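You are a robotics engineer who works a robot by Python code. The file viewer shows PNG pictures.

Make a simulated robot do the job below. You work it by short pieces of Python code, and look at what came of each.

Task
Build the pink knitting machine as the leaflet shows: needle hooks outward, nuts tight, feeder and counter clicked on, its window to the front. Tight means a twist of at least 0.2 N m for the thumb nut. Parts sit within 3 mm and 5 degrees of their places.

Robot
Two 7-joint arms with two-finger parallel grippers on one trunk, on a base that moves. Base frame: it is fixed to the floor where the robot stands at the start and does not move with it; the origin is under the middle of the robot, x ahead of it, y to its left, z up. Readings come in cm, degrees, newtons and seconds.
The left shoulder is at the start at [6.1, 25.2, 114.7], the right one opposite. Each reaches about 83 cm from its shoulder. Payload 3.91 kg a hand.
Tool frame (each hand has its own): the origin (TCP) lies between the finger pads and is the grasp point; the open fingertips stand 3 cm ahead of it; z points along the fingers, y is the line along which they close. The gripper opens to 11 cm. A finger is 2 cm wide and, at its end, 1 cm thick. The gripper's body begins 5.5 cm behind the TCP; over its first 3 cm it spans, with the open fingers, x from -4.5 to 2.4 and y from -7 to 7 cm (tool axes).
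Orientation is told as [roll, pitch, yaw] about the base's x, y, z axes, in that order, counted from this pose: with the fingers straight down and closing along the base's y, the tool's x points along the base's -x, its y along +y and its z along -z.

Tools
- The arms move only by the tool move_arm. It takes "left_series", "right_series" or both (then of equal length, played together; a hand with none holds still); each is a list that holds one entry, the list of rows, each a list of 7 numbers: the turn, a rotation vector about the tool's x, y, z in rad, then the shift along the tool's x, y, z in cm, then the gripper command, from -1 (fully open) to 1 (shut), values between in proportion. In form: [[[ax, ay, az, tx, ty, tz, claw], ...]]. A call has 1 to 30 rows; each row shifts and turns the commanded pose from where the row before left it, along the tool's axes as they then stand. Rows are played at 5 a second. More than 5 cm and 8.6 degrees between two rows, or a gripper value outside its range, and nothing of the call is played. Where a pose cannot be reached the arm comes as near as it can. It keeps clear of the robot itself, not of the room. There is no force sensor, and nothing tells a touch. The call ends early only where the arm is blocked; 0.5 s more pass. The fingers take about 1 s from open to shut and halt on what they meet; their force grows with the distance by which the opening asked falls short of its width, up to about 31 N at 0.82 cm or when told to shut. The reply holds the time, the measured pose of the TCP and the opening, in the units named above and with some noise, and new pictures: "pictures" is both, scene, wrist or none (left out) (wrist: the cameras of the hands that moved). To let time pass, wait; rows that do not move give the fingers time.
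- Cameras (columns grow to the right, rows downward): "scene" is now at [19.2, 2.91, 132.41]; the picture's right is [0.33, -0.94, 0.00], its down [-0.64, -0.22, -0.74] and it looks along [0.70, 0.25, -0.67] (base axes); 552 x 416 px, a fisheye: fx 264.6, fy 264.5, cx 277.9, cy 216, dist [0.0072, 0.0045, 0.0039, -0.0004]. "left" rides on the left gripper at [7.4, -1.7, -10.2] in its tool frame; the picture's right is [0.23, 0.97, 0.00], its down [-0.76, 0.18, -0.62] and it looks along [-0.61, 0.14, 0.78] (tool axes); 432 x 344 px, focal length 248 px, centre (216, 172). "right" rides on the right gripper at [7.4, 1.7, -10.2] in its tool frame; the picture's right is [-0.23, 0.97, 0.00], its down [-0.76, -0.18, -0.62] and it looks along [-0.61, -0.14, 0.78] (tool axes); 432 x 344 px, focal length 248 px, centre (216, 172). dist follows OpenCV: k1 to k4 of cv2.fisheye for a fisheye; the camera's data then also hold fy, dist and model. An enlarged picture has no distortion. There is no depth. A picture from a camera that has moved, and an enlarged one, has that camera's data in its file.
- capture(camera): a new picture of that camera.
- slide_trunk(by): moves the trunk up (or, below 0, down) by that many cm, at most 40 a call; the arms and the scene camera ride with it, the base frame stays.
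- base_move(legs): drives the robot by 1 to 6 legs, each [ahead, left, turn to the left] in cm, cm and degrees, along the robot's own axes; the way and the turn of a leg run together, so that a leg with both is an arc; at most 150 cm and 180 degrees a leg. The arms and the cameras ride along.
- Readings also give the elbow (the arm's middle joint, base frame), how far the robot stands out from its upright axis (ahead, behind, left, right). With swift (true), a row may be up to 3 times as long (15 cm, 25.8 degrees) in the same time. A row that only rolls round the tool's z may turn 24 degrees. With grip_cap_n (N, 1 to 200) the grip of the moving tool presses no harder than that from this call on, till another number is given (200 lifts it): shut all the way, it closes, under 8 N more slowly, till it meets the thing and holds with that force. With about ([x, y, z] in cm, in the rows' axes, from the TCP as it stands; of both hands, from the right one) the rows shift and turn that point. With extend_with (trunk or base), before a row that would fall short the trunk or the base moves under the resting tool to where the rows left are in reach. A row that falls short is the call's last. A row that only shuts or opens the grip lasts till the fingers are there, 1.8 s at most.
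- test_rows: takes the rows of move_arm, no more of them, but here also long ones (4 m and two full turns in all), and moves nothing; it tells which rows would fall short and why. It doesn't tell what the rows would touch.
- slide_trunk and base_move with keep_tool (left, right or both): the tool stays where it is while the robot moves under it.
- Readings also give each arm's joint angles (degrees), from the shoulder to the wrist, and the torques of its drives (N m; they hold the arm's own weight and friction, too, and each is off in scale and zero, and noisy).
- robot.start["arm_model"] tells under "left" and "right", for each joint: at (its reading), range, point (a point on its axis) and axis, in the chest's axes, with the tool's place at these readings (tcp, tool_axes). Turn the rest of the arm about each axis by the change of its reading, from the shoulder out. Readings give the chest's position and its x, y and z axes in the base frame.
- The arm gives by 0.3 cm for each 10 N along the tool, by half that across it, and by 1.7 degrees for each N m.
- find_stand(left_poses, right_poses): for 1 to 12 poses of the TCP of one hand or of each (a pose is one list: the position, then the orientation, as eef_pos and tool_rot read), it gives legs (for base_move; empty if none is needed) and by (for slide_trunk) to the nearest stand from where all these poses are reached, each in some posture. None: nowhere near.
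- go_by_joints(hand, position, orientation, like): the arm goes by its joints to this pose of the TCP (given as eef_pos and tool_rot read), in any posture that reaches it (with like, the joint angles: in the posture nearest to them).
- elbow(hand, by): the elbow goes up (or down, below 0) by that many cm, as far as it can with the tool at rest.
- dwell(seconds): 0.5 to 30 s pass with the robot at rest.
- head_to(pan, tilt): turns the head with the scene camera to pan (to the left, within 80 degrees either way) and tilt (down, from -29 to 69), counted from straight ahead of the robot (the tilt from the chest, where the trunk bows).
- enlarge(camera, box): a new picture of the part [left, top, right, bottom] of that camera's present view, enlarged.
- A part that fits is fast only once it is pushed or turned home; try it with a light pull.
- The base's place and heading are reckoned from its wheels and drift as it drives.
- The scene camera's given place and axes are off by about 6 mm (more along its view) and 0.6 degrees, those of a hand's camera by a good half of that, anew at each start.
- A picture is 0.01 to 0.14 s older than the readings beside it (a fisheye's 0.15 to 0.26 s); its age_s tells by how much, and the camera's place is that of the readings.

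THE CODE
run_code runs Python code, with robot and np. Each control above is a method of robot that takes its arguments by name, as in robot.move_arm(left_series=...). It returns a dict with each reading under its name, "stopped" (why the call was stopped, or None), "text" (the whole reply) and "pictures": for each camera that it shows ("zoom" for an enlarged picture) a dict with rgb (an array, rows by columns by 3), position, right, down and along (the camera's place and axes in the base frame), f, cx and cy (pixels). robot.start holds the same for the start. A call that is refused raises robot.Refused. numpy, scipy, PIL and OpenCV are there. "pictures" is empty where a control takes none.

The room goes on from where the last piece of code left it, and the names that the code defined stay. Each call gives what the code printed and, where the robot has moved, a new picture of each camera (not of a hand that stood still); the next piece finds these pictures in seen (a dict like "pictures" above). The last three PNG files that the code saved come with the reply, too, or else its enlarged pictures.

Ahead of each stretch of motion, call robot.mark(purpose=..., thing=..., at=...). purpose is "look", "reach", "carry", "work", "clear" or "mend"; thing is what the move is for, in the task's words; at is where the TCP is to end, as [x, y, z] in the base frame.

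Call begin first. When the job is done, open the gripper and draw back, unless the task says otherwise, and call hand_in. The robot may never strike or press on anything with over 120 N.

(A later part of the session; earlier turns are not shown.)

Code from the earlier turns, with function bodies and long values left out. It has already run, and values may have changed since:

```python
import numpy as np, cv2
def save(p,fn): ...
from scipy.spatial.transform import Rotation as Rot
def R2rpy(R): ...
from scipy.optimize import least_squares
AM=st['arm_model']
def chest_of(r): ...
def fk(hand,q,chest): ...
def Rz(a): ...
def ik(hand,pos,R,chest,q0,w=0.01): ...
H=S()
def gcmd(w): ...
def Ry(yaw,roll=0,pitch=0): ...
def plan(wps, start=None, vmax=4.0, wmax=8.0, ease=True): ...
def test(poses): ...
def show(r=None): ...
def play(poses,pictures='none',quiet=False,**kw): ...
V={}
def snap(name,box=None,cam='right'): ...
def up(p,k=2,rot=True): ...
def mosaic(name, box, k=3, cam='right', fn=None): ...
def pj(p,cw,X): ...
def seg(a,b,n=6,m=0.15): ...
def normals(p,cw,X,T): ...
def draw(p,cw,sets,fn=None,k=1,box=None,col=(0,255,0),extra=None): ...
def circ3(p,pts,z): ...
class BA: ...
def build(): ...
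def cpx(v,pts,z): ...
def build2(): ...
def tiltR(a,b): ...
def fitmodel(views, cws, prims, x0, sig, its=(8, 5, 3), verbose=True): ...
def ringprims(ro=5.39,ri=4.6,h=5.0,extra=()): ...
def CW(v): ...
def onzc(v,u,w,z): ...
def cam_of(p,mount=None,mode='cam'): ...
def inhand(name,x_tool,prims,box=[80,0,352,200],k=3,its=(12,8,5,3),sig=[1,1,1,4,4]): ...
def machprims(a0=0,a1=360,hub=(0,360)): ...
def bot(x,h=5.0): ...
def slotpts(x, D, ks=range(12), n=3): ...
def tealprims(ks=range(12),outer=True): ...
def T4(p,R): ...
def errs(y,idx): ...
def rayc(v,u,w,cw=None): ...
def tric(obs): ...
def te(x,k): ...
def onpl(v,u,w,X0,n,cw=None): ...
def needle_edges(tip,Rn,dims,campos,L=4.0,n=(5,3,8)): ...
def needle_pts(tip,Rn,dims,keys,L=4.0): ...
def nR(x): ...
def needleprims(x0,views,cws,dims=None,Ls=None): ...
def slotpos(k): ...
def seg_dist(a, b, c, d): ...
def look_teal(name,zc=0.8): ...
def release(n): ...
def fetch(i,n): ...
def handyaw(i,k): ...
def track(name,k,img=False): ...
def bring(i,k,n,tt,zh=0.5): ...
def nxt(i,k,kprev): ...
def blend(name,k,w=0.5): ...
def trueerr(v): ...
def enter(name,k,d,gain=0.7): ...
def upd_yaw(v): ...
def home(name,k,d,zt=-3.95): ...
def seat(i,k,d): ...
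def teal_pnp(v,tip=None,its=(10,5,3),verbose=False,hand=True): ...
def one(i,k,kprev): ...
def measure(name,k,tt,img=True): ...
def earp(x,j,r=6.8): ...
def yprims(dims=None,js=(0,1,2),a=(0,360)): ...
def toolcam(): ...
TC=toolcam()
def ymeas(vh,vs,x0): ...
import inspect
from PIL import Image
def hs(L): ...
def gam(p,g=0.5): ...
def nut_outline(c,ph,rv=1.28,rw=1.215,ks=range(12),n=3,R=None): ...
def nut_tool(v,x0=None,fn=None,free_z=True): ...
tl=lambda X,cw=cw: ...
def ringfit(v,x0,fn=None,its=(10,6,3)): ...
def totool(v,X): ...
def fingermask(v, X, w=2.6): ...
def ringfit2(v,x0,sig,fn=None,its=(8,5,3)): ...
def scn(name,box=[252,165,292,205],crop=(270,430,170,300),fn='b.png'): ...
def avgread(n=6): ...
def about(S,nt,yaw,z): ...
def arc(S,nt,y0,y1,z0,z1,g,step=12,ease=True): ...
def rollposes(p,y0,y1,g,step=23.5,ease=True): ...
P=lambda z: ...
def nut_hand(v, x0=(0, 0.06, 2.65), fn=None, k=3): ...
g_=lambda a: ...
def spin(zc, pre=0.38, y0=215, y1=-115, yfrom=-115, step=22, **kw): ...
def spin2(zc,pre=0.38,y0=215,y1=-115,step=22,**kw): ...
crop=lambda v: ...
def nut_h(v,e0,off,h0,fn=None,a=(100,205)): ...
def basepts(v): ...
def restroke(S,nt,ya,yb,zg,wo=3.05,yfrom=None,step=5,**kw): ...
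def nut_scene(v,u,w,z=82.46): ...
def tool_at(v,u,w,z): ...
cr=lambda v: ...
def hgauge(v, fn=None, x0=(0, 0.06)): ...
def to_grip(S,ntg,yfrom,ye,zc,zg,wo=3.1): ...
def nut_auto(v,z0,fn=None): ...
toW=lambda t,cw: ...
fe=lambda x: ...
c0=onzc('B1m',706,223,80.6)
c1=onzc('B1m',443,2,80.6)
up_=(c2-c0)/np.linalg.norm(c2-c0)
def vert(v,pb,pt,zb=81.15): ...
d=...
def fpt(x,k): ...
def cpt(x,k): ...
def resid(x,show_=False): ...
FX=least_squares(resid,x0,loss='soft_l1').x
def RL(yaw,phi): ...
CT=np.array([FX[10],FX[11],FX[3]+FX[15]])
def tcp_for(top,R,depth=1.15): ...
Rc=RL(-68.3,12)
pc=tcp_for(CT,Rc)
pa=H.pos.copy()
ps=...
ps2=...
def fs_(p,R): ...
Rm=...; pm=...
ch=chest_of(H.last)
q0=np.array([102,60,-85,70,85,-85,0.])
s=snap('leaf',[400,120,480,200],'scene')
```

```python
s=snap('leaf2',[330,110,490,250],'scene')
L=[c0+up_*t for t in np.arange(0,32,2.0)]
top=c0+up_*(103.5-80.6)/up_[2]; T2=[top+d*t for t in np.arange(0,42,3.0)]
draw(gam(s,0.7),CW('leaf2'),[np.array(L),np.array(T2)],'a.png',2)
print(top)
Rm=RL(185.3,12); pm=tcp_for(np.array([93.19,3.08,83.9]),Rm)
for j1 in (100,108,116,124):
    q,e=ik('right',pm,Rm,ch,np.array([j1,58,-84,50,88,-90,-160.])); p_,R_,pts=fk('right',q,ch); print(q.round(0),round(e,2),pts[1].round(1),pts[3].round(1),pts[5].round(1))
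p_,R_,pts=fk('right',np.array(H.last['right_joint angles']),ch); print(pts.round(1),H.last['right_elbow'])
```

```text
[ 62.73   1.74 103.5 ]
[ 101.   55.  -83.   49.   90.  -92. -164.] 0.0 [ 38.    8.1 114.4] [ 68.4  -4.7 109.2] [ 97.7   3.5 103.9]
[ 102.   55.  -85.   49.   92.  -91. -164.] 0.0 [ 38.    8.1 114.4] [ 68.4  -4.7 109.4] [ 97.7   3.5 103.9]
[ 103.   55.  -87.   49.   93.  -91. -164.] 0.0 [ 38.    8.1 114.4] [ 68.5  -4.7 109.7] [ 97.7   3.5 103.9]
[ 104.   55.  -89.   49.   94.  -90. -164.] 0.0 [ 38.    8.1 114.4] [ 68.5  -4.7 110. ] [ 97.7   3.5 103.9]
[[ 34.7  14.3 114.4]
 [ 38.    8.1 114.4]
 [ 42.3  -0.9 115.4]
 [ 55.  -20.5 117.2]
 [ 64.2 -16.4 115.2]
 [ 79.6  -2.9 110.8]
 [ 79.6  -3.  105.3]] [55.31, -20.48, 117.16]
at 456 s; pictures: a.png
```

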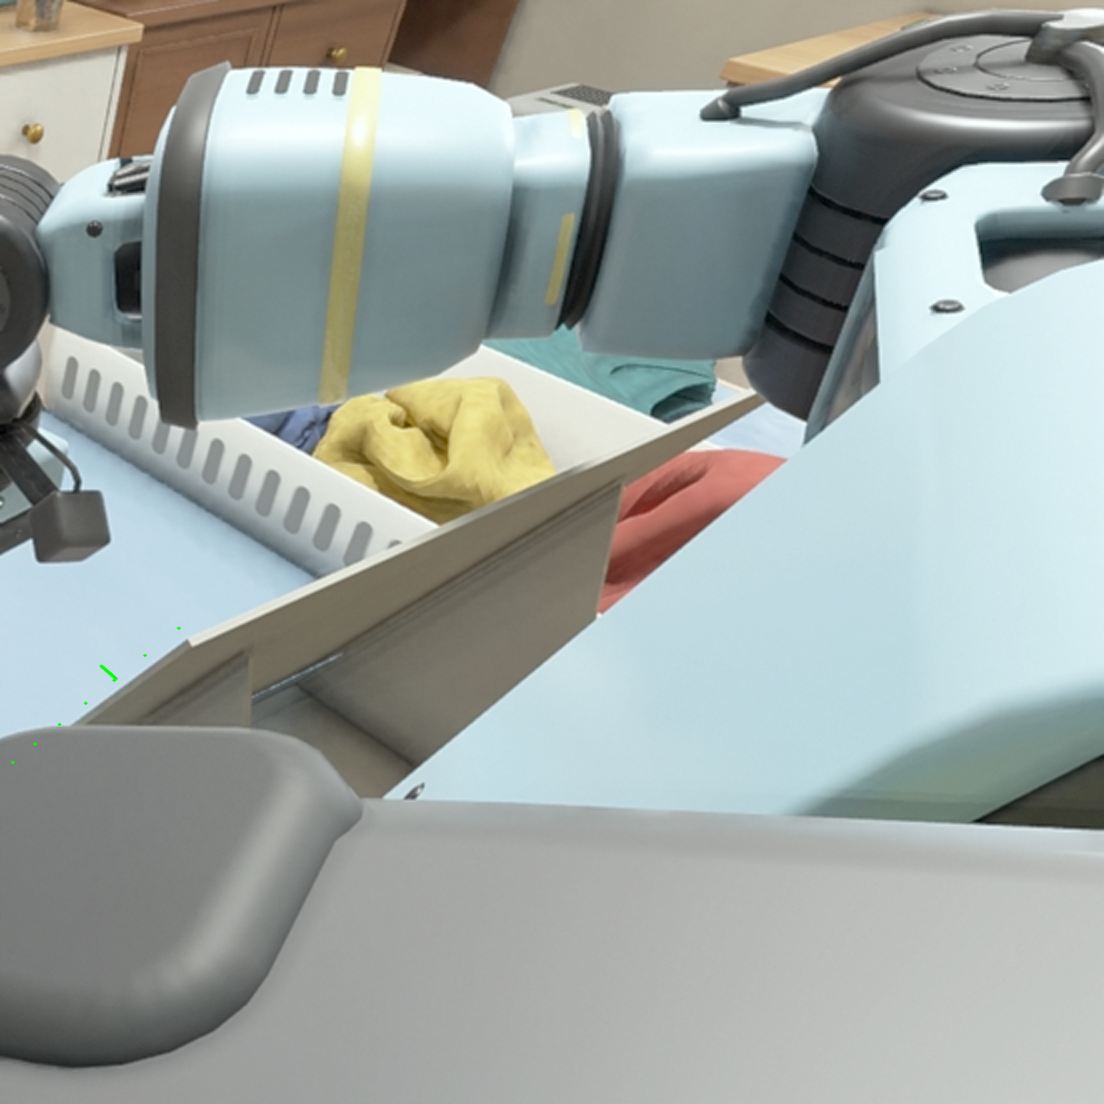

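```python
dd=(c1-c0)/np.linalg.norm(c1-c0)
tc=onpl('leaf2',189/2,641/2,c0,dd); te=onpl('leaf2',80/2,722/2,c0,dd); print(tc,te,np.degrees(np.arctan2(np.linalg.norm((tc-c0)[:2]),tc[2]-c0[2])))
print('far',onzc('leaf2',755/2,393/2,tc[2]),onzc('leaf2',470/2,520/2,tc[2]))
print(CW('leaf2')[0])
# elbow housing size
cw=CW('leaf2'); e=np.array(H.last['right_elbow']); p_,R_,pts=fk('right',np.array(H.last['right_joint angles']),ch)
ax=np.cross(pts[3]-pts[2],pts[5]-pts[4]); ax/=np.linalg.norm(ax); print(ax)
draw(gam(V['leaf2'],0.7),cw,[np.array([pts[3]+ax*t for t in np.arange(-10,10.1,1)]),np.array([pts[4]+(pts[5]-pts[4])*t for t in np.linspace(0,1,8)]),np.array([tc+dd*t for t in np.arange(0,42,3.)])],'a.png',2);
```

```text
[ 60.36   1.53 106.71] [ 63.8    1.83 100.68] 29.788591401371693
far [ 62.79 -31.59 106.71] [ 61.3  -12.55 106.71]
[ 38.57  28.57 130.94]
[0.13 0.17 0.98]
at 456 s; pictures: a.png
```

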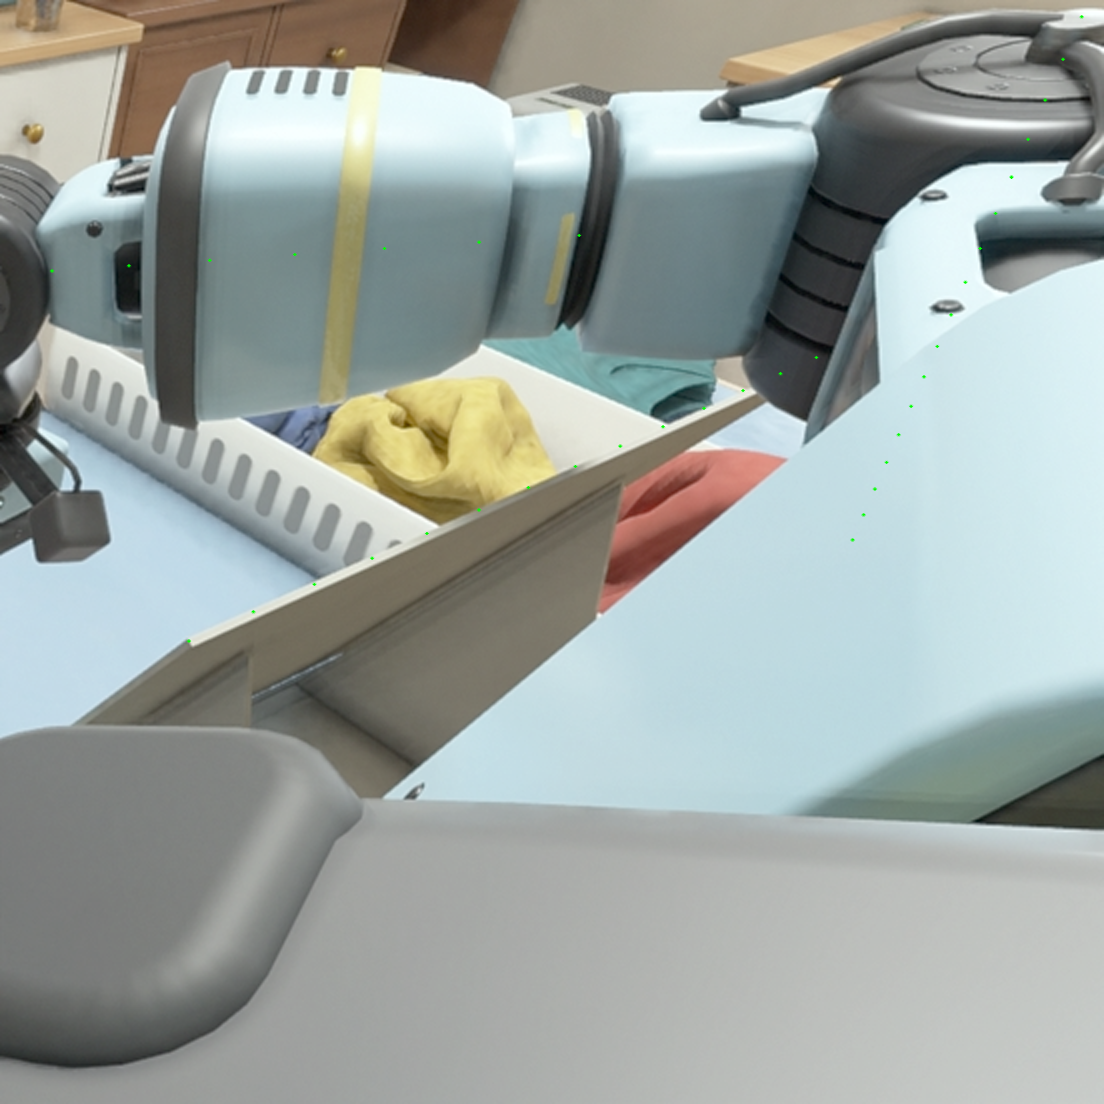

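```python
print('before nuts',onzc('top_now',771,161,80.6),onzc('top_now',785,0,80.6))
print('now B1m',c0,c1)
cb=onzc('top_now',771,161,80.6); db=onzc('top_now',785,0,80.6)-cb; db/=np.linalg.norm(db); s2=onpl('top_now',1019,203,cb,dd); print(s2,np.degrees(np.arctan2(np.linalg.norm((s2-cb)[:2]),s2[2]-cb[2])))
old=np.asarray(Image.open('sc.png'))[300:480,640:900]
now=robot.capture(camera='scene')['pictures']['scene']; new=np.asarray(Image.fromarray(now['rgb']).resize((1104,832),Image.LANCZOS))[300:480,640:900]
save(hs([cv2.resize(a,None,fx=3,fy=3,interpolation=cv2.INTER_CUBIC) for a in (old,new)]),'a.png')
print(CW('mz')[0],CW('leaf2')[0])
for l in H.log[:]:
    q=l[2]['right_joint angles']; e=l[2]['right_elbow']
    if e[1]>-8 and e[1]<8 : print(l[2]['time'],np.round(l[0],1),e,l[2]['right_joint torques'][:4],np.round(np.array(l[2]['right_eef_pos'])-l[0],2))
```

```text
before nuts [75.16  2.74 80.6 ] [75.33 -2.   80.6 ]
now B1m [75.25  2.8  80.6 ] [76.13 -7.52 80.6 ]
[70.89  2.38 87.14] 33.29027877541643
[ 38.36  28.42 131.56] [ 38.57  28.57 130.94]
61.1 [67.4 31.5 94. ] [70.16, 0.8, 115.72] [15.19, -0.33, 8.36, -0.62] [-0.42 -0.41 -0.44]
62.5 [67.3 31.4 87.3] [70.35, 1.57, 112.89] [15.42, 0.86, 8.05, 0.48] [ 0.22 -0.01 -0.09]
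67.6 [67.3 31.4 87.3] [70.35, 1.57, 112.89] [15.35, 0.3, 8.34, 0.69] [ 0.23 -0.01 -0.1 ]
68.4 [67.3 31.4 89.3] [70.61, 1.25, 113.73] [15.72, 0.78, 8.6, -0.06] [0.17 0.05 0.07]
88.9 [81.7 36.  93.2] [71.49, 7.07, 113.94] [19.18, 0.8, 8.32, -0.13] [ 0.08 -0.01  0.12]
90.2 [81.7 36.  89.4] [71.08, 7.21, 111.89] [19.18, 0.9, 8.22, 0.31] [-0.11  0.16  0.04]
90.7 [81.7 36.  89.4] [71.08, 7.21, 111.89] [19.4, 0.56, 8.37, -0.46] [-0.11  0.16  0.03]
92.4 [81.7 36.  98.6] [71.5, 7.39, 116.24] [18.91, -0.73, 8.5, -1.1] [-0.16  0.06 -0.04]
104.9 [82.7 33.6 89.4] [71.13, 5.22, 111.95] [19.09, 0.99, 8.55, -0.58] [ 0.07  0.01 -0.17]
105.5 [82.7 33.6 89.4] [71.15, 5.19, 111.72] [18.79, 0.37, 8.55, -1.04] [ 0.05 -0.   -0.16]
117.6 [83.6 31.1 89.4] [70.81, 3.82, 111.91] [19.03, 0.99, 8.47, 0.32] [ 0.04  0.07 -0.05]
118.2 [83.6 31.1 89.4] [70.81, 3.82, 111.91] [18.32, 0.48, 8.29, -0.34] [ 0.03  0.08 -0.01]
128.9 [84.6 28.7 89.4] [70.58, 1.36, 112.29] [18.48, 1.12, 8.7, -0.28] [ 0.05  0.11 -0.06]
129.5 [84.6 28.7 89.4] [70.58, 1.36, 112.29] [18.1, 0.91, 8.74, -0.55] [ 0.04  0.1  -0.05]
141.4 [85.5 26.3 89.4] [69.94, -0.08, 112.42] [17.89, 0.35, 8.61, -0.41] [-0.04  0.1   0.13]
142.0 [85.5 26.3 89.4] [69.94, -0.08, 112.42] [18.01, 0.44, 8.48, -0.55] [-0.04  0.11  0.14]
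152.0 [86.4 23.9 89.4] [69.96, -1.86, 111.49] [17.24, 0.64, 8.81, -0.39] [-0.01  0.21 -0.35]
152.5 [86.4 23.9 89.4] [69.96, -1.86, 111.49] [17.92, 2.03, 8.62, -0.18] [-0.06  0.1  -0.24]
162.8 [76.8 34.1 89.4] [71.07, 4.05, 111.73] [17.61, 0.23, 8.54, -0.44] [ 0.31 -0.1   0.12]
163.4 [76.8 34.1 89.4] [70.82, 3.76, 111.26] [18.1, 1.17, 9.53, -0.67] [ 0.03  0.07 -0.01]
174.5 [77.8 31.7 89.4] [70.63, 1.85, 111.54] [16.89, 1.29, 9.39, 0.37] [ 0.01 -0.08 -0.06]
175.1 [77.8 31.7 89.4] [70.48, 1.84, 111.75] [16.83, 0.96, 8.7, 0.36] [ 0.06 -0.12 -0.06]
185.9 [78.7 29.2 89.4] [70.46, -0.2, 111.98] [16.93, 0.64, 9.05, -0.52] [ 0.07 -0.1   0.06]
186.4 [78.7 29.2 89.4] [70.46, -0.2, 111.98] [16.68, 1.35, 8.53, 0.03] [ 0.06 -0.09  0.07]
197.0 [79.7 26.8 89.4] [69.81, -2.27, 112.16] [16.08, 1.33, 8.58, -0.27] [0.05 0.19 0.14]
197.6 [79.7 26.8 89.4] [69.81, -2.27, 112.16] [16.52, 0.57, 8.82, -0.26] [0.05 0.19 0.14]
208.0 [80.6 24.4 89.4] [69.43, -4.02, 112.07] [15.36, 0.47, 8.58, 0.31] [-0.03  0.26 -0.18]
208.6 [80.6 24.4 89.4] [69.13, -3.94, 112.01] [16.02, 1.17, 8.72, -0.52] [-0.05  0.29 -0.18]
220.4 [81.5 21.9 89.4] [68.52, -5.52, 112.4] [15.31, 0.66, 8.52, -0.23] [ 0.14  0.2  -0.05]
221.2 [81.5 21.9 89.4] [68.52, -5.52, 112.4] [16.0, 0.97, 8.8, -0.37] [ 0.12  0.2  -0.05]
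251.5 [75.3 29.2 87. ] [69.41, -0.94, 109.03] [13.54, 0.66, 8.45, 0.66] [ 0.25 -0.14 -0.03]
252.8 [75.2 29.3 84.6] [69.51, -0.68, 108.32] [10.31, 0.66, 8.16, 1.23] [0.28 0.11 0.04]
253.8 [75.2 29.3 84.6] [69.51, -0.68, 108.32] [9.62, 0.24, 8.09, 0.88] [0.27 0.1  0.02]
at 456 s; pictures: a.png
```

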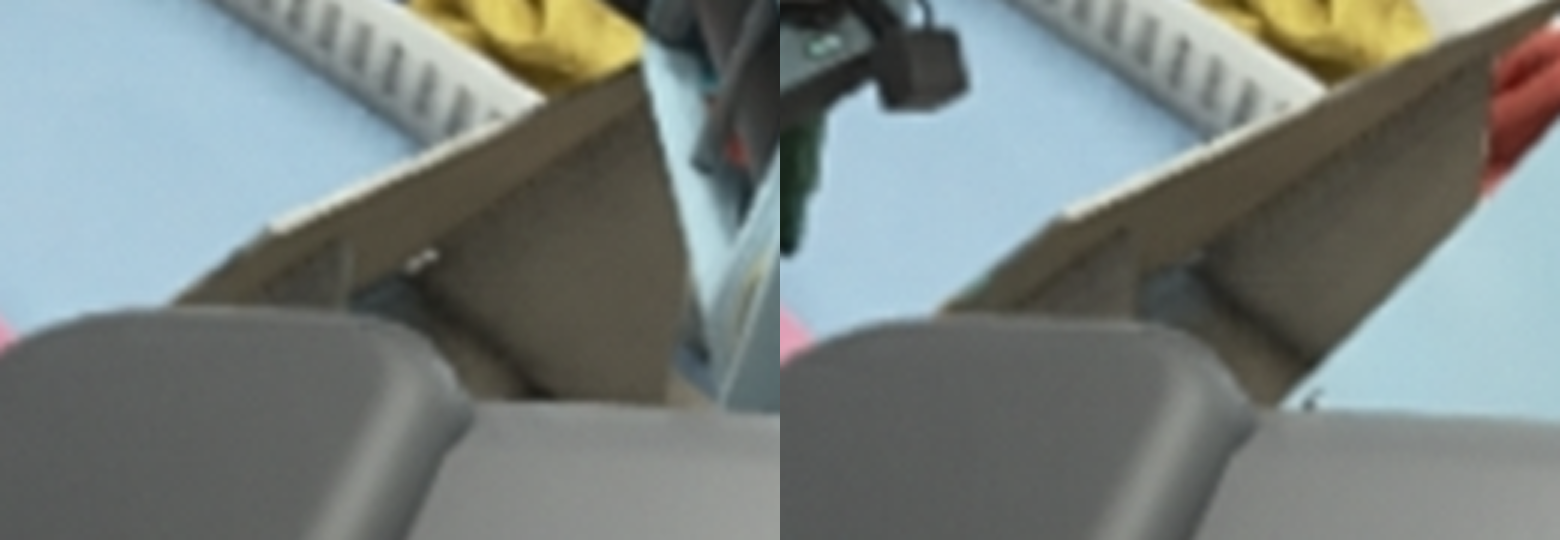

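```python
EDGE=np.array([tc+dd*t for t in np.arange(0,36,1.)])
def armclear(q):
    p_,R_,pts=fk('right',q,ch)
    S=np.vstack([pts[1]+(pts[3]-pts[1])*t for t in np.linspace(0,1,20)]+[pts[3]+(pts[5]-pts[3])*t for t in np.linspace(0,1,20)])
    return np.linalg.norm(S[:,None]-EDGE[None],axis=2).min(),p_,pts[3],R_
for l in H.log:
    if l[2]['time'] in (251.5,253.8,220.4,208.6,152.0,310.5,324.0,325.8,374.8): print(l[2]['time'],round(armclear(np.array(l[2]['right_joint angles']))[0],1),l[2]['right_joint torques'][0])
q=np.array(H.last['right_joint angles'],float)
print('rows, least joint motion')
for i,(p_,R_,g_) in enumerate(ps+ps2):
    q,e=ik('right',p_,R_,ch,q,w=0.003)
    if i%3==2: c_,_,el,_=armclear(q); print(i,p_.round(0),q.round(0),round(c_,1),el.round(1))
```

```text
152.0 5.3 17.24
208.6 5.7 16.02
220.4 6.1 15.31
251.5 3.1 13.54
253.8 2.9 9.62
310.5 5.2 14.06
324.0 9.7 19.6
325.8 9.4 19.5
374.8 5.4 10.6
rows, least joint motion
2 [79. -3. 93.] [ 45.  98. -29. 107.  94. -78.  29.] 9.5 [ 54.6 -20.6 118.3]
5 [79. -1. 96.] [ 47.  95. -23. 109.  94. -86.  37.] 10.0 [ 55.1 -20.5 117.2]
8 [79.  9. 97.] [  65.   70.  -26.  113.   80. -109.   64.] 0.5 [ 61.1 -14.7 106.5]
11 [77. 19. 96.] [  78.   54.  -40.  114.   73. -115.   93.] 1.3 [ 65.9  -6.5 103.2]
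14 [75. 30. 95.] [  89.   39.  -56.  107.   69. -115.  118.] 2.8 [ 69.1   2.8 103.4]
17 [74. 41. 93.] [  94.   21.  -63.   92.   64. -115.  137.] 10.3 [ 69.2  13.5 103.7]
20 [72. 51. 92.] [  98.    2.  -66.   67.   58. -112.  149.] 17.3 [ 65.6  24.4 105.1]
23 [71. 53. 88.] [  96.   -3.  -68.   59.   55. -108.  151.] 18.6 [ 63.8  26.6 104.2]
at 456 s; pictures: none, as the robot has not moved
```

```python
def ik_el(pos,R,q0,ez):
    rg=np.array(AM['right']['range'])
    def f(q):
        p,Rq,pts=fk('right',q,ch); return np.r_[p-pos,30*Rot.from_matrix(R.T@Rq).as_rotvec(),0.3*(pts[3][2]-ez),0.001*(q-q0)]
    s=least_squares(f,np.clip(q0,rg[:,0]+.1,rg[:,1]-.1),bounds=(rg[:,0],rg[:,1])); return s.x,np.linalg.norm(s.fun[:6])
def jsim(qa,qb,n=10):
    for t in np.linspace(0,1,n+1):
        q=qa+(qb-qa)*t; c_,p_,el,R_=armclear(q); print('%.1f'%t,'tcp',p_.round(1),'lean',round(np.degrees(np.arccos(-R_[2,2])),0),'clear',round(c_,1),'elbow',el.round(1))
q=np.array(H.last['right_joint angles'],float)
pr=np.array([78.8,-2.5,97.0]); q1,e=ik('right',pr,Ry(10),ch,q,w=0.003); print(q1.round(0),armclear(q1)[2])
ph=pc+[0,0,7]
for ez in (112,115):
    q2,e=ik_el(ph,Rc,np.array([110,0,-95,57,80,-95,155.]),ez); print(q2.round(0),round(e,2)); jsim(q1,q2)
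```

```text
[ 47. 100. -26. 109.  97. -83.  32.] [ 54.13 -20.73 119.46]
[112.  -0. -90.  61.  82. -99. 156.] 0.0
0.0 tcp [78.8 -2.5 97. ] lean 1.0 clear 11.6 elbow [ 54.1 -20.7 119.5]
0.1 tcp [79.7  0.1 92.7] lean 7.0 clear 6.7 elbow [ 56.1 -20.  114.1]
0.2 tcp [80.3  4.4 88.8] lean 13.0 clear 2.4 elbow [ 58.6 -17.7 109.3]
0.3 tcp [80.7 10.2 85.8] lean 18.0 clear 1.3 elbow [ 61.3 -14.2 105.5]
0.4 tcp [80.6 16.8 83.9] lean 21.0 clear 2.3 elbow [ 64.   -9.4 103. ]
0.5 tcp [80.  23.9 83.1] lean 22.0 clear 2.3 elbow [ 66.5  -3.9 101.7]
0.6 tcp [78.8 30.9 83.4] lean 21.0 clear 2.8 elbow [ 68.4   2.3 101.8]
0.7 tcp [77.3 37.5 84.6] lean 18.0 clear 7.0 elbow [ 69.5   8.6 103.2]
0.8 tcp [75.4 43.4 86.5] lean 13.0 clear 11.3 elbow [ 69.5  14.9 105.5]
0.9 tcp [73.4 48.6 89. ] lean 9.0 clear 15.4 elbow [ 68.3  20.8 108.6]
1.0 tcp [71.3 53.1 92.1] lean 12.0 clear 18.8 elbow [ 66.   26.2 112. ]
[ 118.   -1. -101.   61.   93.  -92.  157.] 0.0
0.0 tcp [78.8 -2.5 97. ] lean 1.0 clear 11.6 elbow [ 54.1 -20.7 119.5]
0.1 tcp [79.4  0.5 92.4] lean 8.0 clear 6.6 elbow [ 56.1 -20.  114. ]
0.2 tcp [79.9  5.3 88.4] lean 16.0 clear 2.3 elbow [ 58.7 -17.7 109.3]
0.3 tcp [80.  11.5 85.5] lean 21.0 clear 1.2 elbow [ 61.5 -13.9 105.6]
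0.4 tcp [79.6 18.5 83.7] lean 25.0 clear 1.8 elbow [ 64.4  -9.  103.3]
0.5 tcp [78.7 25.8 83.1] lean 26.0 clear 1.6 elbow [ 67.   -3.3 102.5]
0.6 tcp [77.3 32.7 83.6] lean 25.0 clear 2.8 elbow [ 69.    2.9 103. ]
0.7 tcp [75.7 39.  84.8] lean 21.0 clear 7.5 elbow [ 70.    9.3 104.9]
0.8 tcp [74.  44.4 86.6] lean 15.0 clear 12.0 elbow [ 69.9  15.5 107.8]
0.9 tcp [72.5 49.1 89.1] lean 9.0 clear 16.1 elbow [ 68.5  21.3 111.3]
1.0 tcp [71.3 53.1 92.1] lean 12.0 clear 19.5 elbow [ 65.9  26.5 115. ]
at 456 s; pictures: none, as the robot has not moved
```

```python
pr=np.array([78.9,-2.6,96.5]); q1,e=ik('right',pr,Ry(10),ch,q,w=0.003)
for tgt,yw,ez in [([79,6,99],0,119),([78,12,99],-8,119),([77,18,99],-16,119)]:
    q2,e=ik_el(np.array(tgt,float),Ry(yw),np.array([110,70,-85,108,88,-90,60.]),ez); print(tgt,q2.round(0),round(e,2)); jsim(q1,q2,5)
```

```text
[79, 6, 99] [ 166.   80. -139.  111.   97.  -87.   55.] 0.0
0.0 tcp [78.9 -2.6 96.5] lean 1.0 clear 11.3 elbow [ 54.2 -20.7 119.3]
0.2 tcp [78.  -1.2 94.9] lean 5.0 clear 8.9 elbow [ 54.1 -21.1 116.5]
0.4 tcp [77.8  1.7 94.1] lean 8.0 clear 7.5 elbow [ 55.3 -20.5 114.6]
0.6 tcp [77.9  4.7 94.6] lean 8.0 clear 7.5 elbow [ 57.2 -19.3 114.4]
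0.8 tcp [78.4  6.4 96.4] lean 5.0 clear 9.2 elbow [ 58.7 -18.1 116. ]
1.0 tcp [79.  6. 99.] lean 1.0 clear 12.1 elbow [ 59.  -17.5 119. ]
[78, 12, 99] [ 145.   74. -118.  113.   97.  -87.   73.] 0.0
0.0 tcp [78.9 -2.6 96.5] lean 1.0 clear 11.3 elbow [ 54.2 -20.7 119.3]
0.2 tcp [78.  -0.1 94.7] lean 5.0 clear 8.7 elbow [ 54.6 -20.8 116.1]
0.4 tcp [77.6  3.9 93.9] lean 9.0 clear 7.0 elbow [ 56.4 -19.8 114.1]
0.6 tcp [77.4  8.  94.5] lean 9.0 clear 7.0 elbow [ 58.8 -18.  113.8]
0.8 tcp [77.6 11.  96.3] lean 6.0 clear 8.8 elbow [ 61.  -16.1 115.5]
1.0 tcp [78. 12. 99.] lean 1.0 clear 12.0 elbow [ 62.2 -14.5 119. ]
[77, 18, 99] [ 136.   66. -107.  113.   97.  -87.   89.] 0.0
0.0 tcp [78.9 -2.6 96.5] lean 1.0 clear 11.3 elbow [ 54.2 -20.7 119.3]
0.2 tcp [78.   1.  94.2] lean 7.0 clear 8.1 elbow [ 55.2 -20.5 115.5]
0.4 tcp [77.5  6.3 93.4] lean 11.0 clear 6.1 elbow [ 57.6 -18.9 113. ]
0.6 tcp [77.1 11.7 94.1] lean 11.0 clear 6.0 elbow [ 60.8 -16.3 112.7]
0.8 tcp [76.9 15.8 96.1] lean 8.0 clear 8.0 elbow [ 63.6 -13.3 114.7]
1.0 tcp [77. 18. 99.] lean 1.0 clear 11.4 elbow [ 65.3 -10.6 119. ]
at 456 s; pictures: none, as the robot has not moved
```

```python
for tgt,yw,j1 in [([79.3,0,99.5],2,120),([79.3,3,99.5],0,120)]:
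    def f(qq):
        p,Rq,pts=fk('right',qq,ch); return np.r_[p-tgt,30*Rot.from_matrix(Ry(yw).T@Rq).as_rotvec(),0.1*(qq[0]-j1)]
    q2=least_squares(f,np.array([j1,88,-95,108,90,-90,45.])).x; print(tgt,q2.round(0)); jsim(q1,q2,5)
qq=q2.copy()
ps3=plan([dict(p=[78,20,98.5],R=RL(-25,3),v=3.8),dict(p=pc+[0.6,-2,7],R=RL(-64,11),g=gcmd(5.2),v=3.8),dict(p=pc+[0,0,3.2],R=Rc,v=1.8)],start=(np.array(tgt,float),Ry(yw),gcmd(3.3)))
for i,(p_,R_,g_) in enumerate(ps3):
    qq,e=ik('right',p_,R_,ch,qq,w=0.003)
    if i%2==0: c_,_,el,_=armclear(qq); print(i,p_.round(0),qq.round(0),round(c_,1),el.round(1))
```

```text
[79.3, 0, 99.5] [120.  90. -87. 109.  92. -97.  44.]
0.0 tcp [78.9 -2.6 96.5] lean 1.0 clear 11.3 elbow [ 54.2 -20.7 119.3]
0.2 tcp [78.6 -2.9 96.7] lean 1.0 clear 10.4 elbow [ 53.8 -21.2 117.9]
0.4 tcp [78.5 -2.5 96.9] lean 2.0 clear 9.6 elbow [ 53.8 -21.2 116.5]
0.6 tcp [78.6 -1.8 97.4] lean 2.0 clear 9.0 elbow [ 54.4 -21.  115.5]
0.8 tcp [78.9 -0.9 98.2] lean 2.0 clear 8.8 elbow [ 55.2 -20.6 114.9]
1.0 tcp [79.3  0.  99.5] lean 1.0 clear 8.9 elbow [ 56.1 -20.  114.8]
[79.3, 3, 99.5] [120.  86. -87. 110.  93. -96.  51.]
0.0 tcp [78.9 -2.6 96.5] lean 1.0 clear 11.3 elbow [ 54.2 -20.7 119.3]
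0.2 tcp [78.5 -2.3 96.4] lean 2.0 clear 10.1 elbow [ 54.  -21.1 117.5]
0.4 tcp [78.4 -1.3 96.4] lean 3.0 clear 9.1 elbow [ 54.4 -21.  116. ]
0.6 tcp [78.5  0.2 96.9] lean 3.0 clear 8.5 elbow [ 55.3 -20.5 114.9]
0.8 tcp [78.9  1.7 97.9] lean 2.0 clear 8.3 elbow [ 56.5 -19.7 114.5]
1.0 tcp [79.3  3.  99.5] lean 1.0 clear 8.8 elbow [ 57.8 -18.8 114.9]
0 [79.  5. 99.] [120.  84. -87. 111.  92. -96.  57.] 8.7 [ 58.7 -18.1 115. ]
2 [79. 12. 99.] [119.  75. -88. 113.  91. -95.  79.] 8.5 [ 62.7 -14.3 115.2]
4 [78. 19. 99.] [119.  64. -88. 112.  90. -94.  99.] 8.5 [ 66.6  -9.1 115.4]
6 [77. 26. 97.] [118.  52. -90. 109.  88. -94. 117.] 8.3 [ 69.6  -2.8 115.2]
8 [75. 34. 96.] [117.  39. -91. 102.  86. -94. 132.] 8.9 [ 71.2   4.4 114.8]
10 [74. 41. 94.] [116.  26. -92.  92.  85. -95. 144.] 11.8 [ 71.2  12.  114.1]
12 [73. 48. 93.] [114.  12. -93.  77.  85. -96. 152.] 15.7 [ 69.3  19.8 113.3]
14 [72. 52. 91.] [112.   3. -94.  64.  84. -95. 155.] 18.1 [ 66.8  24.8 112.1]
16 [71. 53. 88.] [110.  -1. -95.  59.  83. -94. 156.] 18.8 [ 65.7  26.5 110.8]
at 456 s; pictures: none, as the robot has not moved
```

```python
robot.mark(purpose='clear',thing='thumb nut',at=[79.3,3,99.5])
pa=H.pos.copy()
ps=[(H.pos,H.R,gcmd(3.2))]+plan([dict(p=pa+[-0.1,-0.05,1.5],R=Ry(12),g=gcmd(3.3),v=0.8),dict(p=[78.9,-2.6,96.5],R=Ry(10),v=1.8)],start=(H.pos,H.R,gcmd(3.2)),ease=False)
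r=play(ps)
def gbj(p,R,like):
    r=robot.go_by_joints(hand='right',position=[float(a) for a in p],orientation=[float(a) for a in R2rpy(R)],like=[float(a) for a in like])
    H.pos=np.array(p,float); H.R=R; H.last=r; H.log.append((H.pos,H.R,{k:v for k,v in r.items() if k!='pictures'})); show(r); return r
q1=np.array(r['right_joint angles'],float); ch=chest_of(r); jsim(q1,q2,4)
r=gbj([79.3,3,99.5],Ry(0),q2)
```

```text
t 458.1 pos [79.11 -2.63 96.75] rot [-0.2, -0.1, 9.4] grip 3.3 | err [ 0.21 -0.03  0.25] [-0.18 -0.13 -0.6 ]
   q [49.5, 97.7, -27.7, 108.1, 95.3, -84.2, 32.7] elbow [53.99, -20.64, 118.63] tq [6.93, 14.02, 8.62, -1.5, 0.08, -0.06, -0.11] 
0.0 tcp [79.1 -2.5 96.6] lean 0.0 clear 10.9 elbow [ 54.4 -20.7 118.5]
0.2 tcp [78.7 -1.8 96.6] lean 2.0 clear 9.6 elbow [ 54.4 -20.9 116.6]
0.5 tcp [78.7 -0.2 97. ] lean 3.0 clear 8.7 elbow [ 55.2 -20.5 115.3]
0.8 tcp [78.9  1.5 98. ] lean 2.0 clear 8.5 elbow [ 56.4 -19.7 114.7]
1.0 tcp [79.3  3.1 99.8] lean 0.0 clear 9.0 elbow [ 57.7 -18.8 115.1]
t 461.5 pos [79.45  3.07 99.79] rot [0.4, -0.4, 0.0] grip 3.3 | err [0.15 0.07 0.29] [ 0.4 -0.4  0. ]
   q [98.0, 86.0, -66.2, 109.6, 91.1, -96.4, 51.0] elbow [57.94, -18.87, 115.01] tq [6.63, 3.87, 6.97, -0.74, -0.04, -0.12, -0.07]
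at 461 s; pictures: scene, right, left
```

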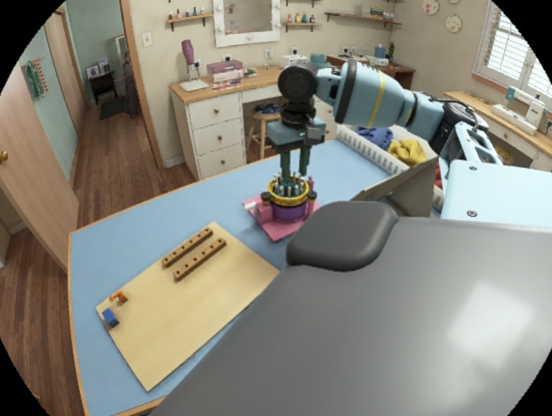

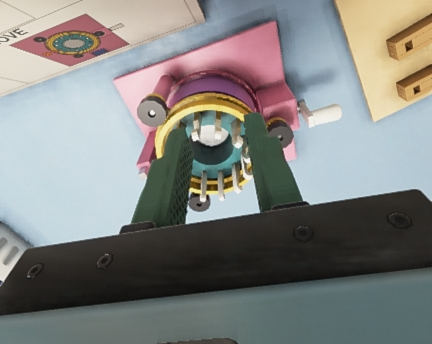

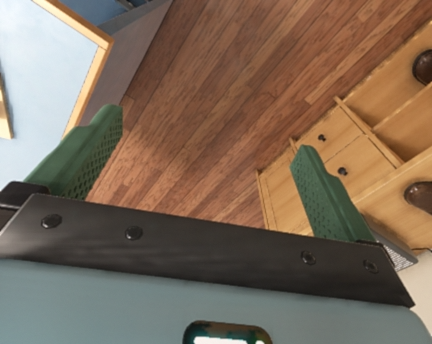

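```python
ch=chest_of(H.last); qq=np.array(H.last['right_joint angles'],float)
wps=[dict(p=[78.5,14,103],R=RL(-16,2),v=3.8),dict(p=[76,32,102],R=RL(-40,6),v=3.8),dict(p=pc+[0.6,-2,8],R=RL(-65,11),g=gcmd(5.2),v=3.8),dict(p=pc+[-0.25,0,3.2],R=Rc,v=1.8)]
ps3=plan(wps); print(test(ps3))
for i,(p_,R_,g_) in enumerate(ps3):
    qq,e=ik('right',p_,R_,ch,qq,w=0.003)
    if i%2==0: c_,_,el,_=armclear(qq); print(i,p_.round(0),qq.round(0),round(c_,1),el.round(1))
```

```text
every row is in reach
0 [ 79.   5. 100.] [ 98.  84. -66. 110.  91. -98.  56.] 8.7 [ 58.6 -18.  114.9]
2 [ 79.  12. 102.] [ 102.   74.  -65.  112.   90. -103.   77.] 7.5 [ 62.8 -14.  114.2]
4 [ 78.  19. 103.] [ 105.   62.  -66.  111.   88. -106.   97.] 7.2 [ 66.6  -8.6 113.5]
6 [ 77.  26. 102.] [ 106.   50.  -69.  108.   85. -108.  115.] 7.0 [ 69.5  -2.1 113.1]
8 [ 76.  33. 101.] [ 107.   38.  -71.  101.   81. -109.  130.] 8.1 [ 70.9   4.9 112.7]
10 [74. 40. 98.] [ 106.   26.  -75.   92.   77. -108.  141.] 10.8 [ 70.7  11.6 111.4]
12 [73. 46. 95.] [ 105.   14.  -78.   80.   74. -106.  149.] 14.6 [ 69.   18.5 110.4]
14 [72. 51. 92.] [ 104.    3.  -80.   65.   71. -104.  153.] 17.8 [ 66.4  24.2 109.5]
16 [71. 53. 89.] [ 102.   -0.  -81.   60.   69. -101.  154.] 18.6 [ 65.   25.9 108.2]
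at 461 s; pictures: scene
```

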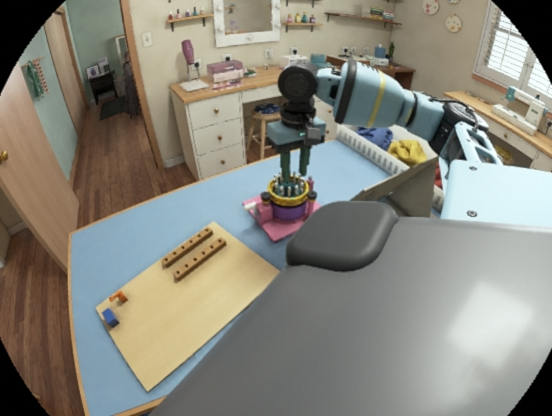

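```python
robot.mark(purpose='reach',thing='counter',at=[float(a) for a in pc])
r=play(ps3)
m=mosaic('c1m',[130,50,310,194],4)
s=snap('c1s',[88,285,128,335],'scene'); save(up(gam(s,0.7),1.5,False),'b.png')
```

```text
t 465.6 pos [71.07 53.16 88.16] rot [0.0, -11.9, -68.2] grip 5.19 | err [ 0.03  0.05 -0.12] [0.09 0.04 0.1 ]
   q [106.6, -0.8, -89.5, 59.0, 77.0, -96.6, 155.7] elbow [65.64, 26.14, 109.11] tq [19.91, -0.58, 7.28, 0.52, -0.11, -0.15, -0.03]
at 466 s; pictures: scene, right, left, c1m.png, b.png
```

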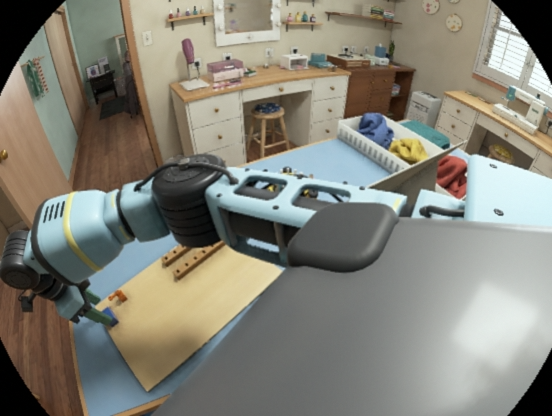

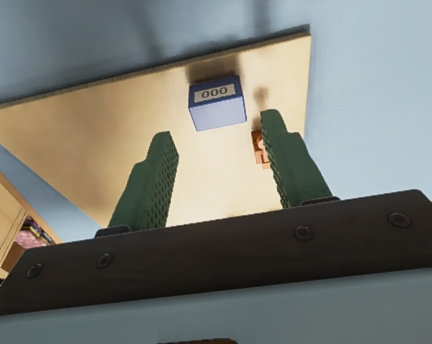

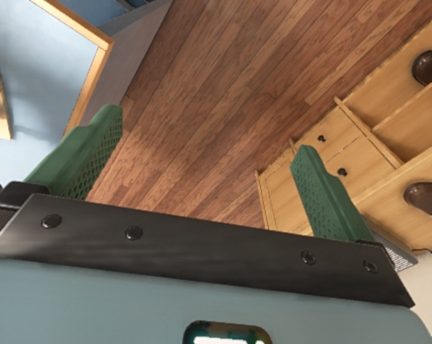

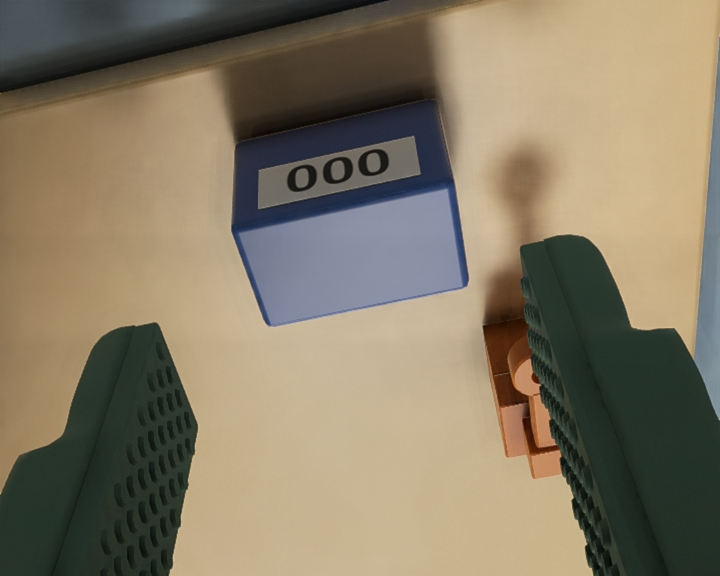

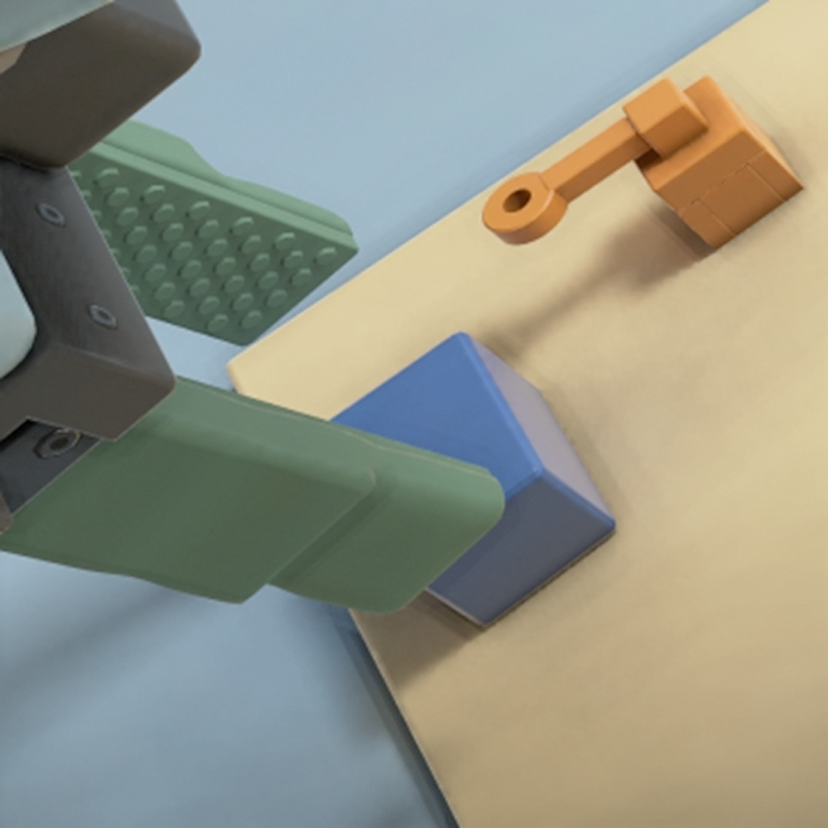

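```python
CD=np.array([1.06,1.76,2.44])
def cframe(x): return np.array(x[:3]), Rz(x[5])@Rot.from_euler('xy',[x[3],x[4]],degrees=True).as_matrix()
def cedges(x,dims=CD,names=('bf','vl','vr','tb','tl','tr'),n=8):
    c,Rm=cframe(x); hu,hv,h=dims; E={'bf':((hu,-hv,0),(hu,hv,0)),'vl':((hu,hv,0),(hu,hv,h)),'vr':((hu,-hv,0),(hu,-hv,h)),'tb':((-hu,-hv,h),(-hu,hv,h)),'tl':((hu,hv,h),(-hu,hv,h)),'tr':((hu,-hv,h),(-hu,-hv,h))}
    L=[seg(c+Rm@np.array(E[k][0]),c+Rm@np.array(E[k][1]),n,0.15) for k in names]; return np.vstack([l[0] for l in L]),np.vstack([l[1] for l in L])
V['c1mg']=gam(V['c1m'],0.6)
x=fitmodel(['c1mg'],[CW('c1m')],[(lambda x:cedges(x[:6],x[6:]),)],[71.49,52.59,81.2,0,0,111.7,*CD],[.4,.4,.06,.01,.01,2,.05,.05,.05],its=(10,6,3))
draw(V['c1mg'],CW('c1m'),[cedges(x[:6],x[6:])[0]],'a.png',2,box=[180,60,520,360])
c,Rm=cframe(x); CDf=x[6:].copy(); print('dims',CDf)
WIN=np.array([Rm.T@(onpl('c1m',u,w,c+Rm[:,0]*(CDf[0]+0.01),Rm[:,0])-c) for u,w in [(258.3,171),(414.5,136.3),(421,175),(258.3,209)]]); print(WIN.round(3))
top=c+[0,0,CDf[2]]; print('top in tool',totool('c1m',top),'want',np.linalg.inv(Rc)@(np.array([0,0,1.15]))+[0,0,2.65])
```

```text
fit [ 71.57  52.78  81.21   0.    -0.   111.65   1.02   1.75   2.54] | 0.2(48)
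dims [1.02 1.75 2.54]
[[ 1.03  1.32  1.07]
 [ 1.03 -1.28  1.08]
 [ 1.03 -1.28  2.18]
 [ 1.03  1.31  2.14]]
top in tool [0.45 0.28 4.38] want [-0.24  0.    1.53]
at 466 s; pictures: a.png
```

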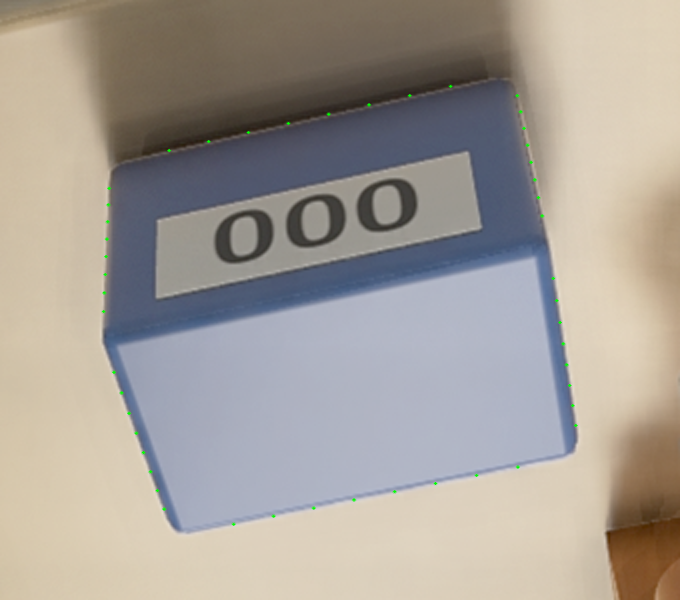

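```python
dw=Rc@(totool('c1m',top)-np.array([-0.24,0.06,1.55])); print(dw)
ps=plan([dict(p=H.pos+dw+[0,0,0.05],g=gcmd(4.4),v=0.9)])
r=play(ps+[(ps[-1][0],ps[-1][1],gcmd(4.0)),(ps[-1][0],ps[-1][1],1.0)])
m=mosaic('c2m',[150,70,290,182],5)
s=snap('c2s',[88,285,128,335],'scene'); save(up(gam(s,0.7),1.5,False),'b.png')
```

```text
[ 0.17  0.16 -2.91]
t 467.6 pos [71.11 53.35 85.38] rot [-0.1, -11.8, -68.2] grip 3.47 | err [-0.1   0.08 -0.04] [0.15 0.16 0.08]
   q [104.0, -2.0, -90.4, 56.2, 75.2, -94.3, 154.6] elbow [64.85, 26.66, 107.86] tq [20.45, -1.45, 6.89, 0.54, -0.1, -0.19, -0.04]
at 468 s; pictures: scene, right, c2m.png, b.png
```

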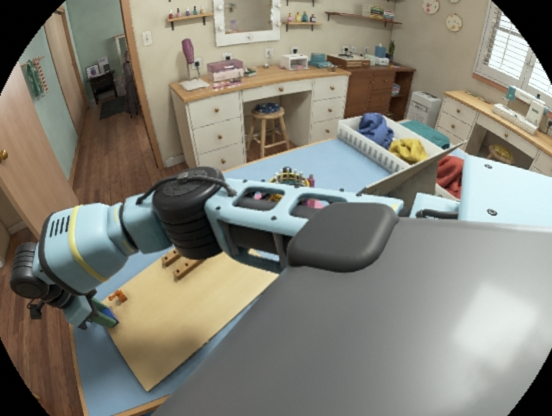

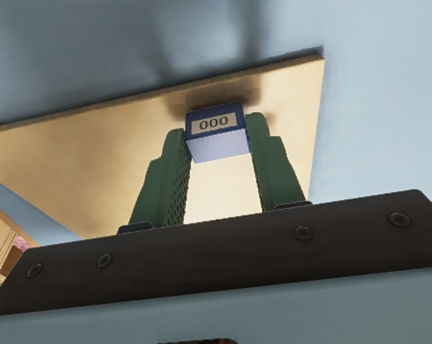

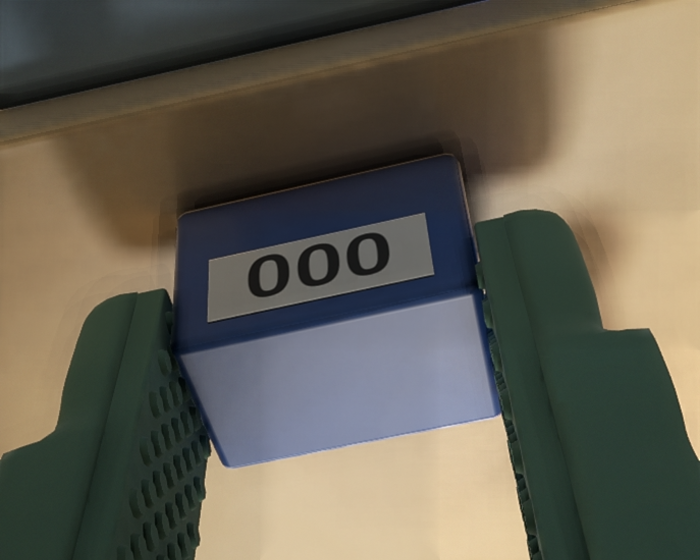

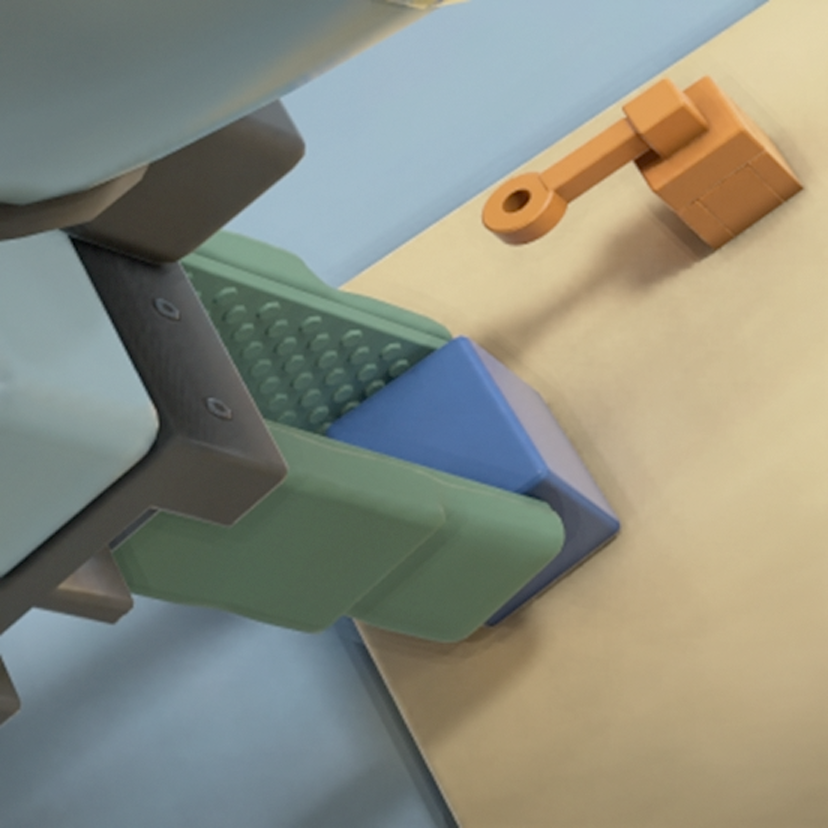

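```python
def wedges(x,n=8):
    c,Rm=cframe(x); W=[c+Rm@np.array(w) for w in [(1.03,1.3,1.075),(1.03,-1.3,1.075),(1.03,-1.3,2.16),(1.03,1.3,2.16)]]
    L=[seg(W[i],W[(i+1)%4],n if i%2==0 else 4,0.12) for i in range(4)]; return np.vstack([l[0] for l in L]),np.vstack([l[1] for l in L])
V['c2mg']=gam(V['c2m'],0.6)
xc=fitmodel(['c2mg'],[CW('c2m')],[(lambda x:cedges(x,CDf,('bf','vl','vr','tb')),),(wedges,)],[71.45,52.74,81.21,0,0,111.7],[.4,.4,.1,.5,.5,2],its=(12,6,3))
draw(V['c2mg'],CW('c2m'),[cedges(xc,CDf)[0],wedges(xc)[0]],'a.png',2,box=[130,120,560,500])
c,Rm=cframe(xc); cw=CW('c2m'); CinT=(totool('c2m',c),TC[1]@cw[1].T@Rm); print(CinT[0],Rot.from_matrix(CinT[1]@(Rc.T@Rz(111.7)).T).as_rotvec(degrees=True))
ch=chest_of(H.last); qq=np.array(H.last['right_joint angles'],float)
pl=H.pos+[0,0,10]; q1,e=ik('right',pl,Rc,ch,qq,w=0.003); print(q1.round(0))
Rm_=RL(185.3,12); pm=np.array([93.19,3.08,81.45])-Rm_@CinT[0]; print(pm)
for ez in (119,122):
    q2,e=ik_el(pm+[0,0,11],Rm_,np.array([125,58,-100,55,100,-90,-160.]),ez); print(q2.round(0),round(e,2)); jsim(q1,q2,8)
    q3,e=ik('right',pm,Rm_,ch,q2,w=0.003); print('  seated',q3.round(0),armclear(q3)[0],armclear(q3)[2])
```

```text
fit [ 71.47  52.68  81.23  -0.58  -0.46 113.08] | 0.4(32) 0.8(24)
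[0.25 0.11 4.23] [-0.99  0.26 -1.1 ]
[ 113.   -1.  -86.   60.   80. -103.  156.]
[93.81  3.25 85.64]
[ 132.   55. -121.   53.  112.  -93. -164.] 0.0
0.0 tcp [71.2 53.3 95.4] lean 12.0 clear 19.1 elbow [ 65.9  26.3 113.1]
0.1 tcp [76.8 48.4 95.4] lean 14.0 clear 17.6 elbow [ 67.9  22.9 114.2]
0.2 tcp [81.8 42.8 95.6] lean 14.0 clear 15.9 elbow [ 69.5  19.1 115.4]
0.4 tcp [86.1 36.8 96. ] lean 15.0 clear 14.4 elbow [ 70.6  15.2 116.4]
0.5 tcp [89.4 30.3 96.5] lean 14.0 clear 13.0 elbow [ 71.1  11.1 117.4]
0.6 tcp [91.9 23.6 96.9] lean 14.0 clear 11.8 elbow [ 71.2   7.  118.2]
0.8 tcp [93.5 16.8 97.1] lean 13.0 clear 11.2 elbow [ 70.7   2.9 118.8]
0.9 tcp [94.1  9.9 97.1] lean 12.0 clear 11.0 elbow [ 69.8  -1.2 119. ]
1.0 tcp [93.8  3.2 96.6] lean 12.0 clear 11.1 elbow [ 68.4  -5.1 119. ]
  seated [ 118.   52. -121.   48.  114.  -81. -167.] 7.483266402353369 [ 69.34  -3.48 113.98]
[ 140.   50. -144.   53.  127.  -86. -167.] 0.0
0.0 tcp [71.2 53.3 95.4] lean 12.0 clear 19.1 elbow [ 65.9  26.3 113.1]
0.1 tcp [76.5 48.4 95.2] lean 15.0 clear 17.8 elbow [ 67.8  23.2 114.7]
0.2 tcp [81.4 43.  95.3] lean 16.0 clear 16.6 elbow [ 69.2  19.8 116.3]
0.4 tcp [85.6 36.9 95.7] lean 17.0 clear 15.3 elbow [ 70.2  16.1 117.9]
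0.5 tcp [89.  30.4 96.2] lean 17.0 clear 14.3 elbow [ 70.8  12.3 119.3]
0.6 tcp [91.6 23.7 96.7] lean 16.0 clear 13.5 elbow [ 70.9   8.3 120.5]
0.8 tcp [93.2 16.8 97.1] lean 14.0 clear 13.0 elbow [ 70.5   4.3 121.4]
0.9 tcp [94.   9.9 97.1] lean 13.0 clear 12.9 elbow [ 69.7   0.4 121.9]
1.0 tcp [93.8  3.2 96.6] lean 12.0 clear 13.0 elbow [ 68.5  -3.5 122. ]
  seated [ 125.   48. -142.   48.  130.  -75. -170.] 9.117825961513029 [ 69.87  -1.8  116.32]
at 468 s; pictures: a.png
```

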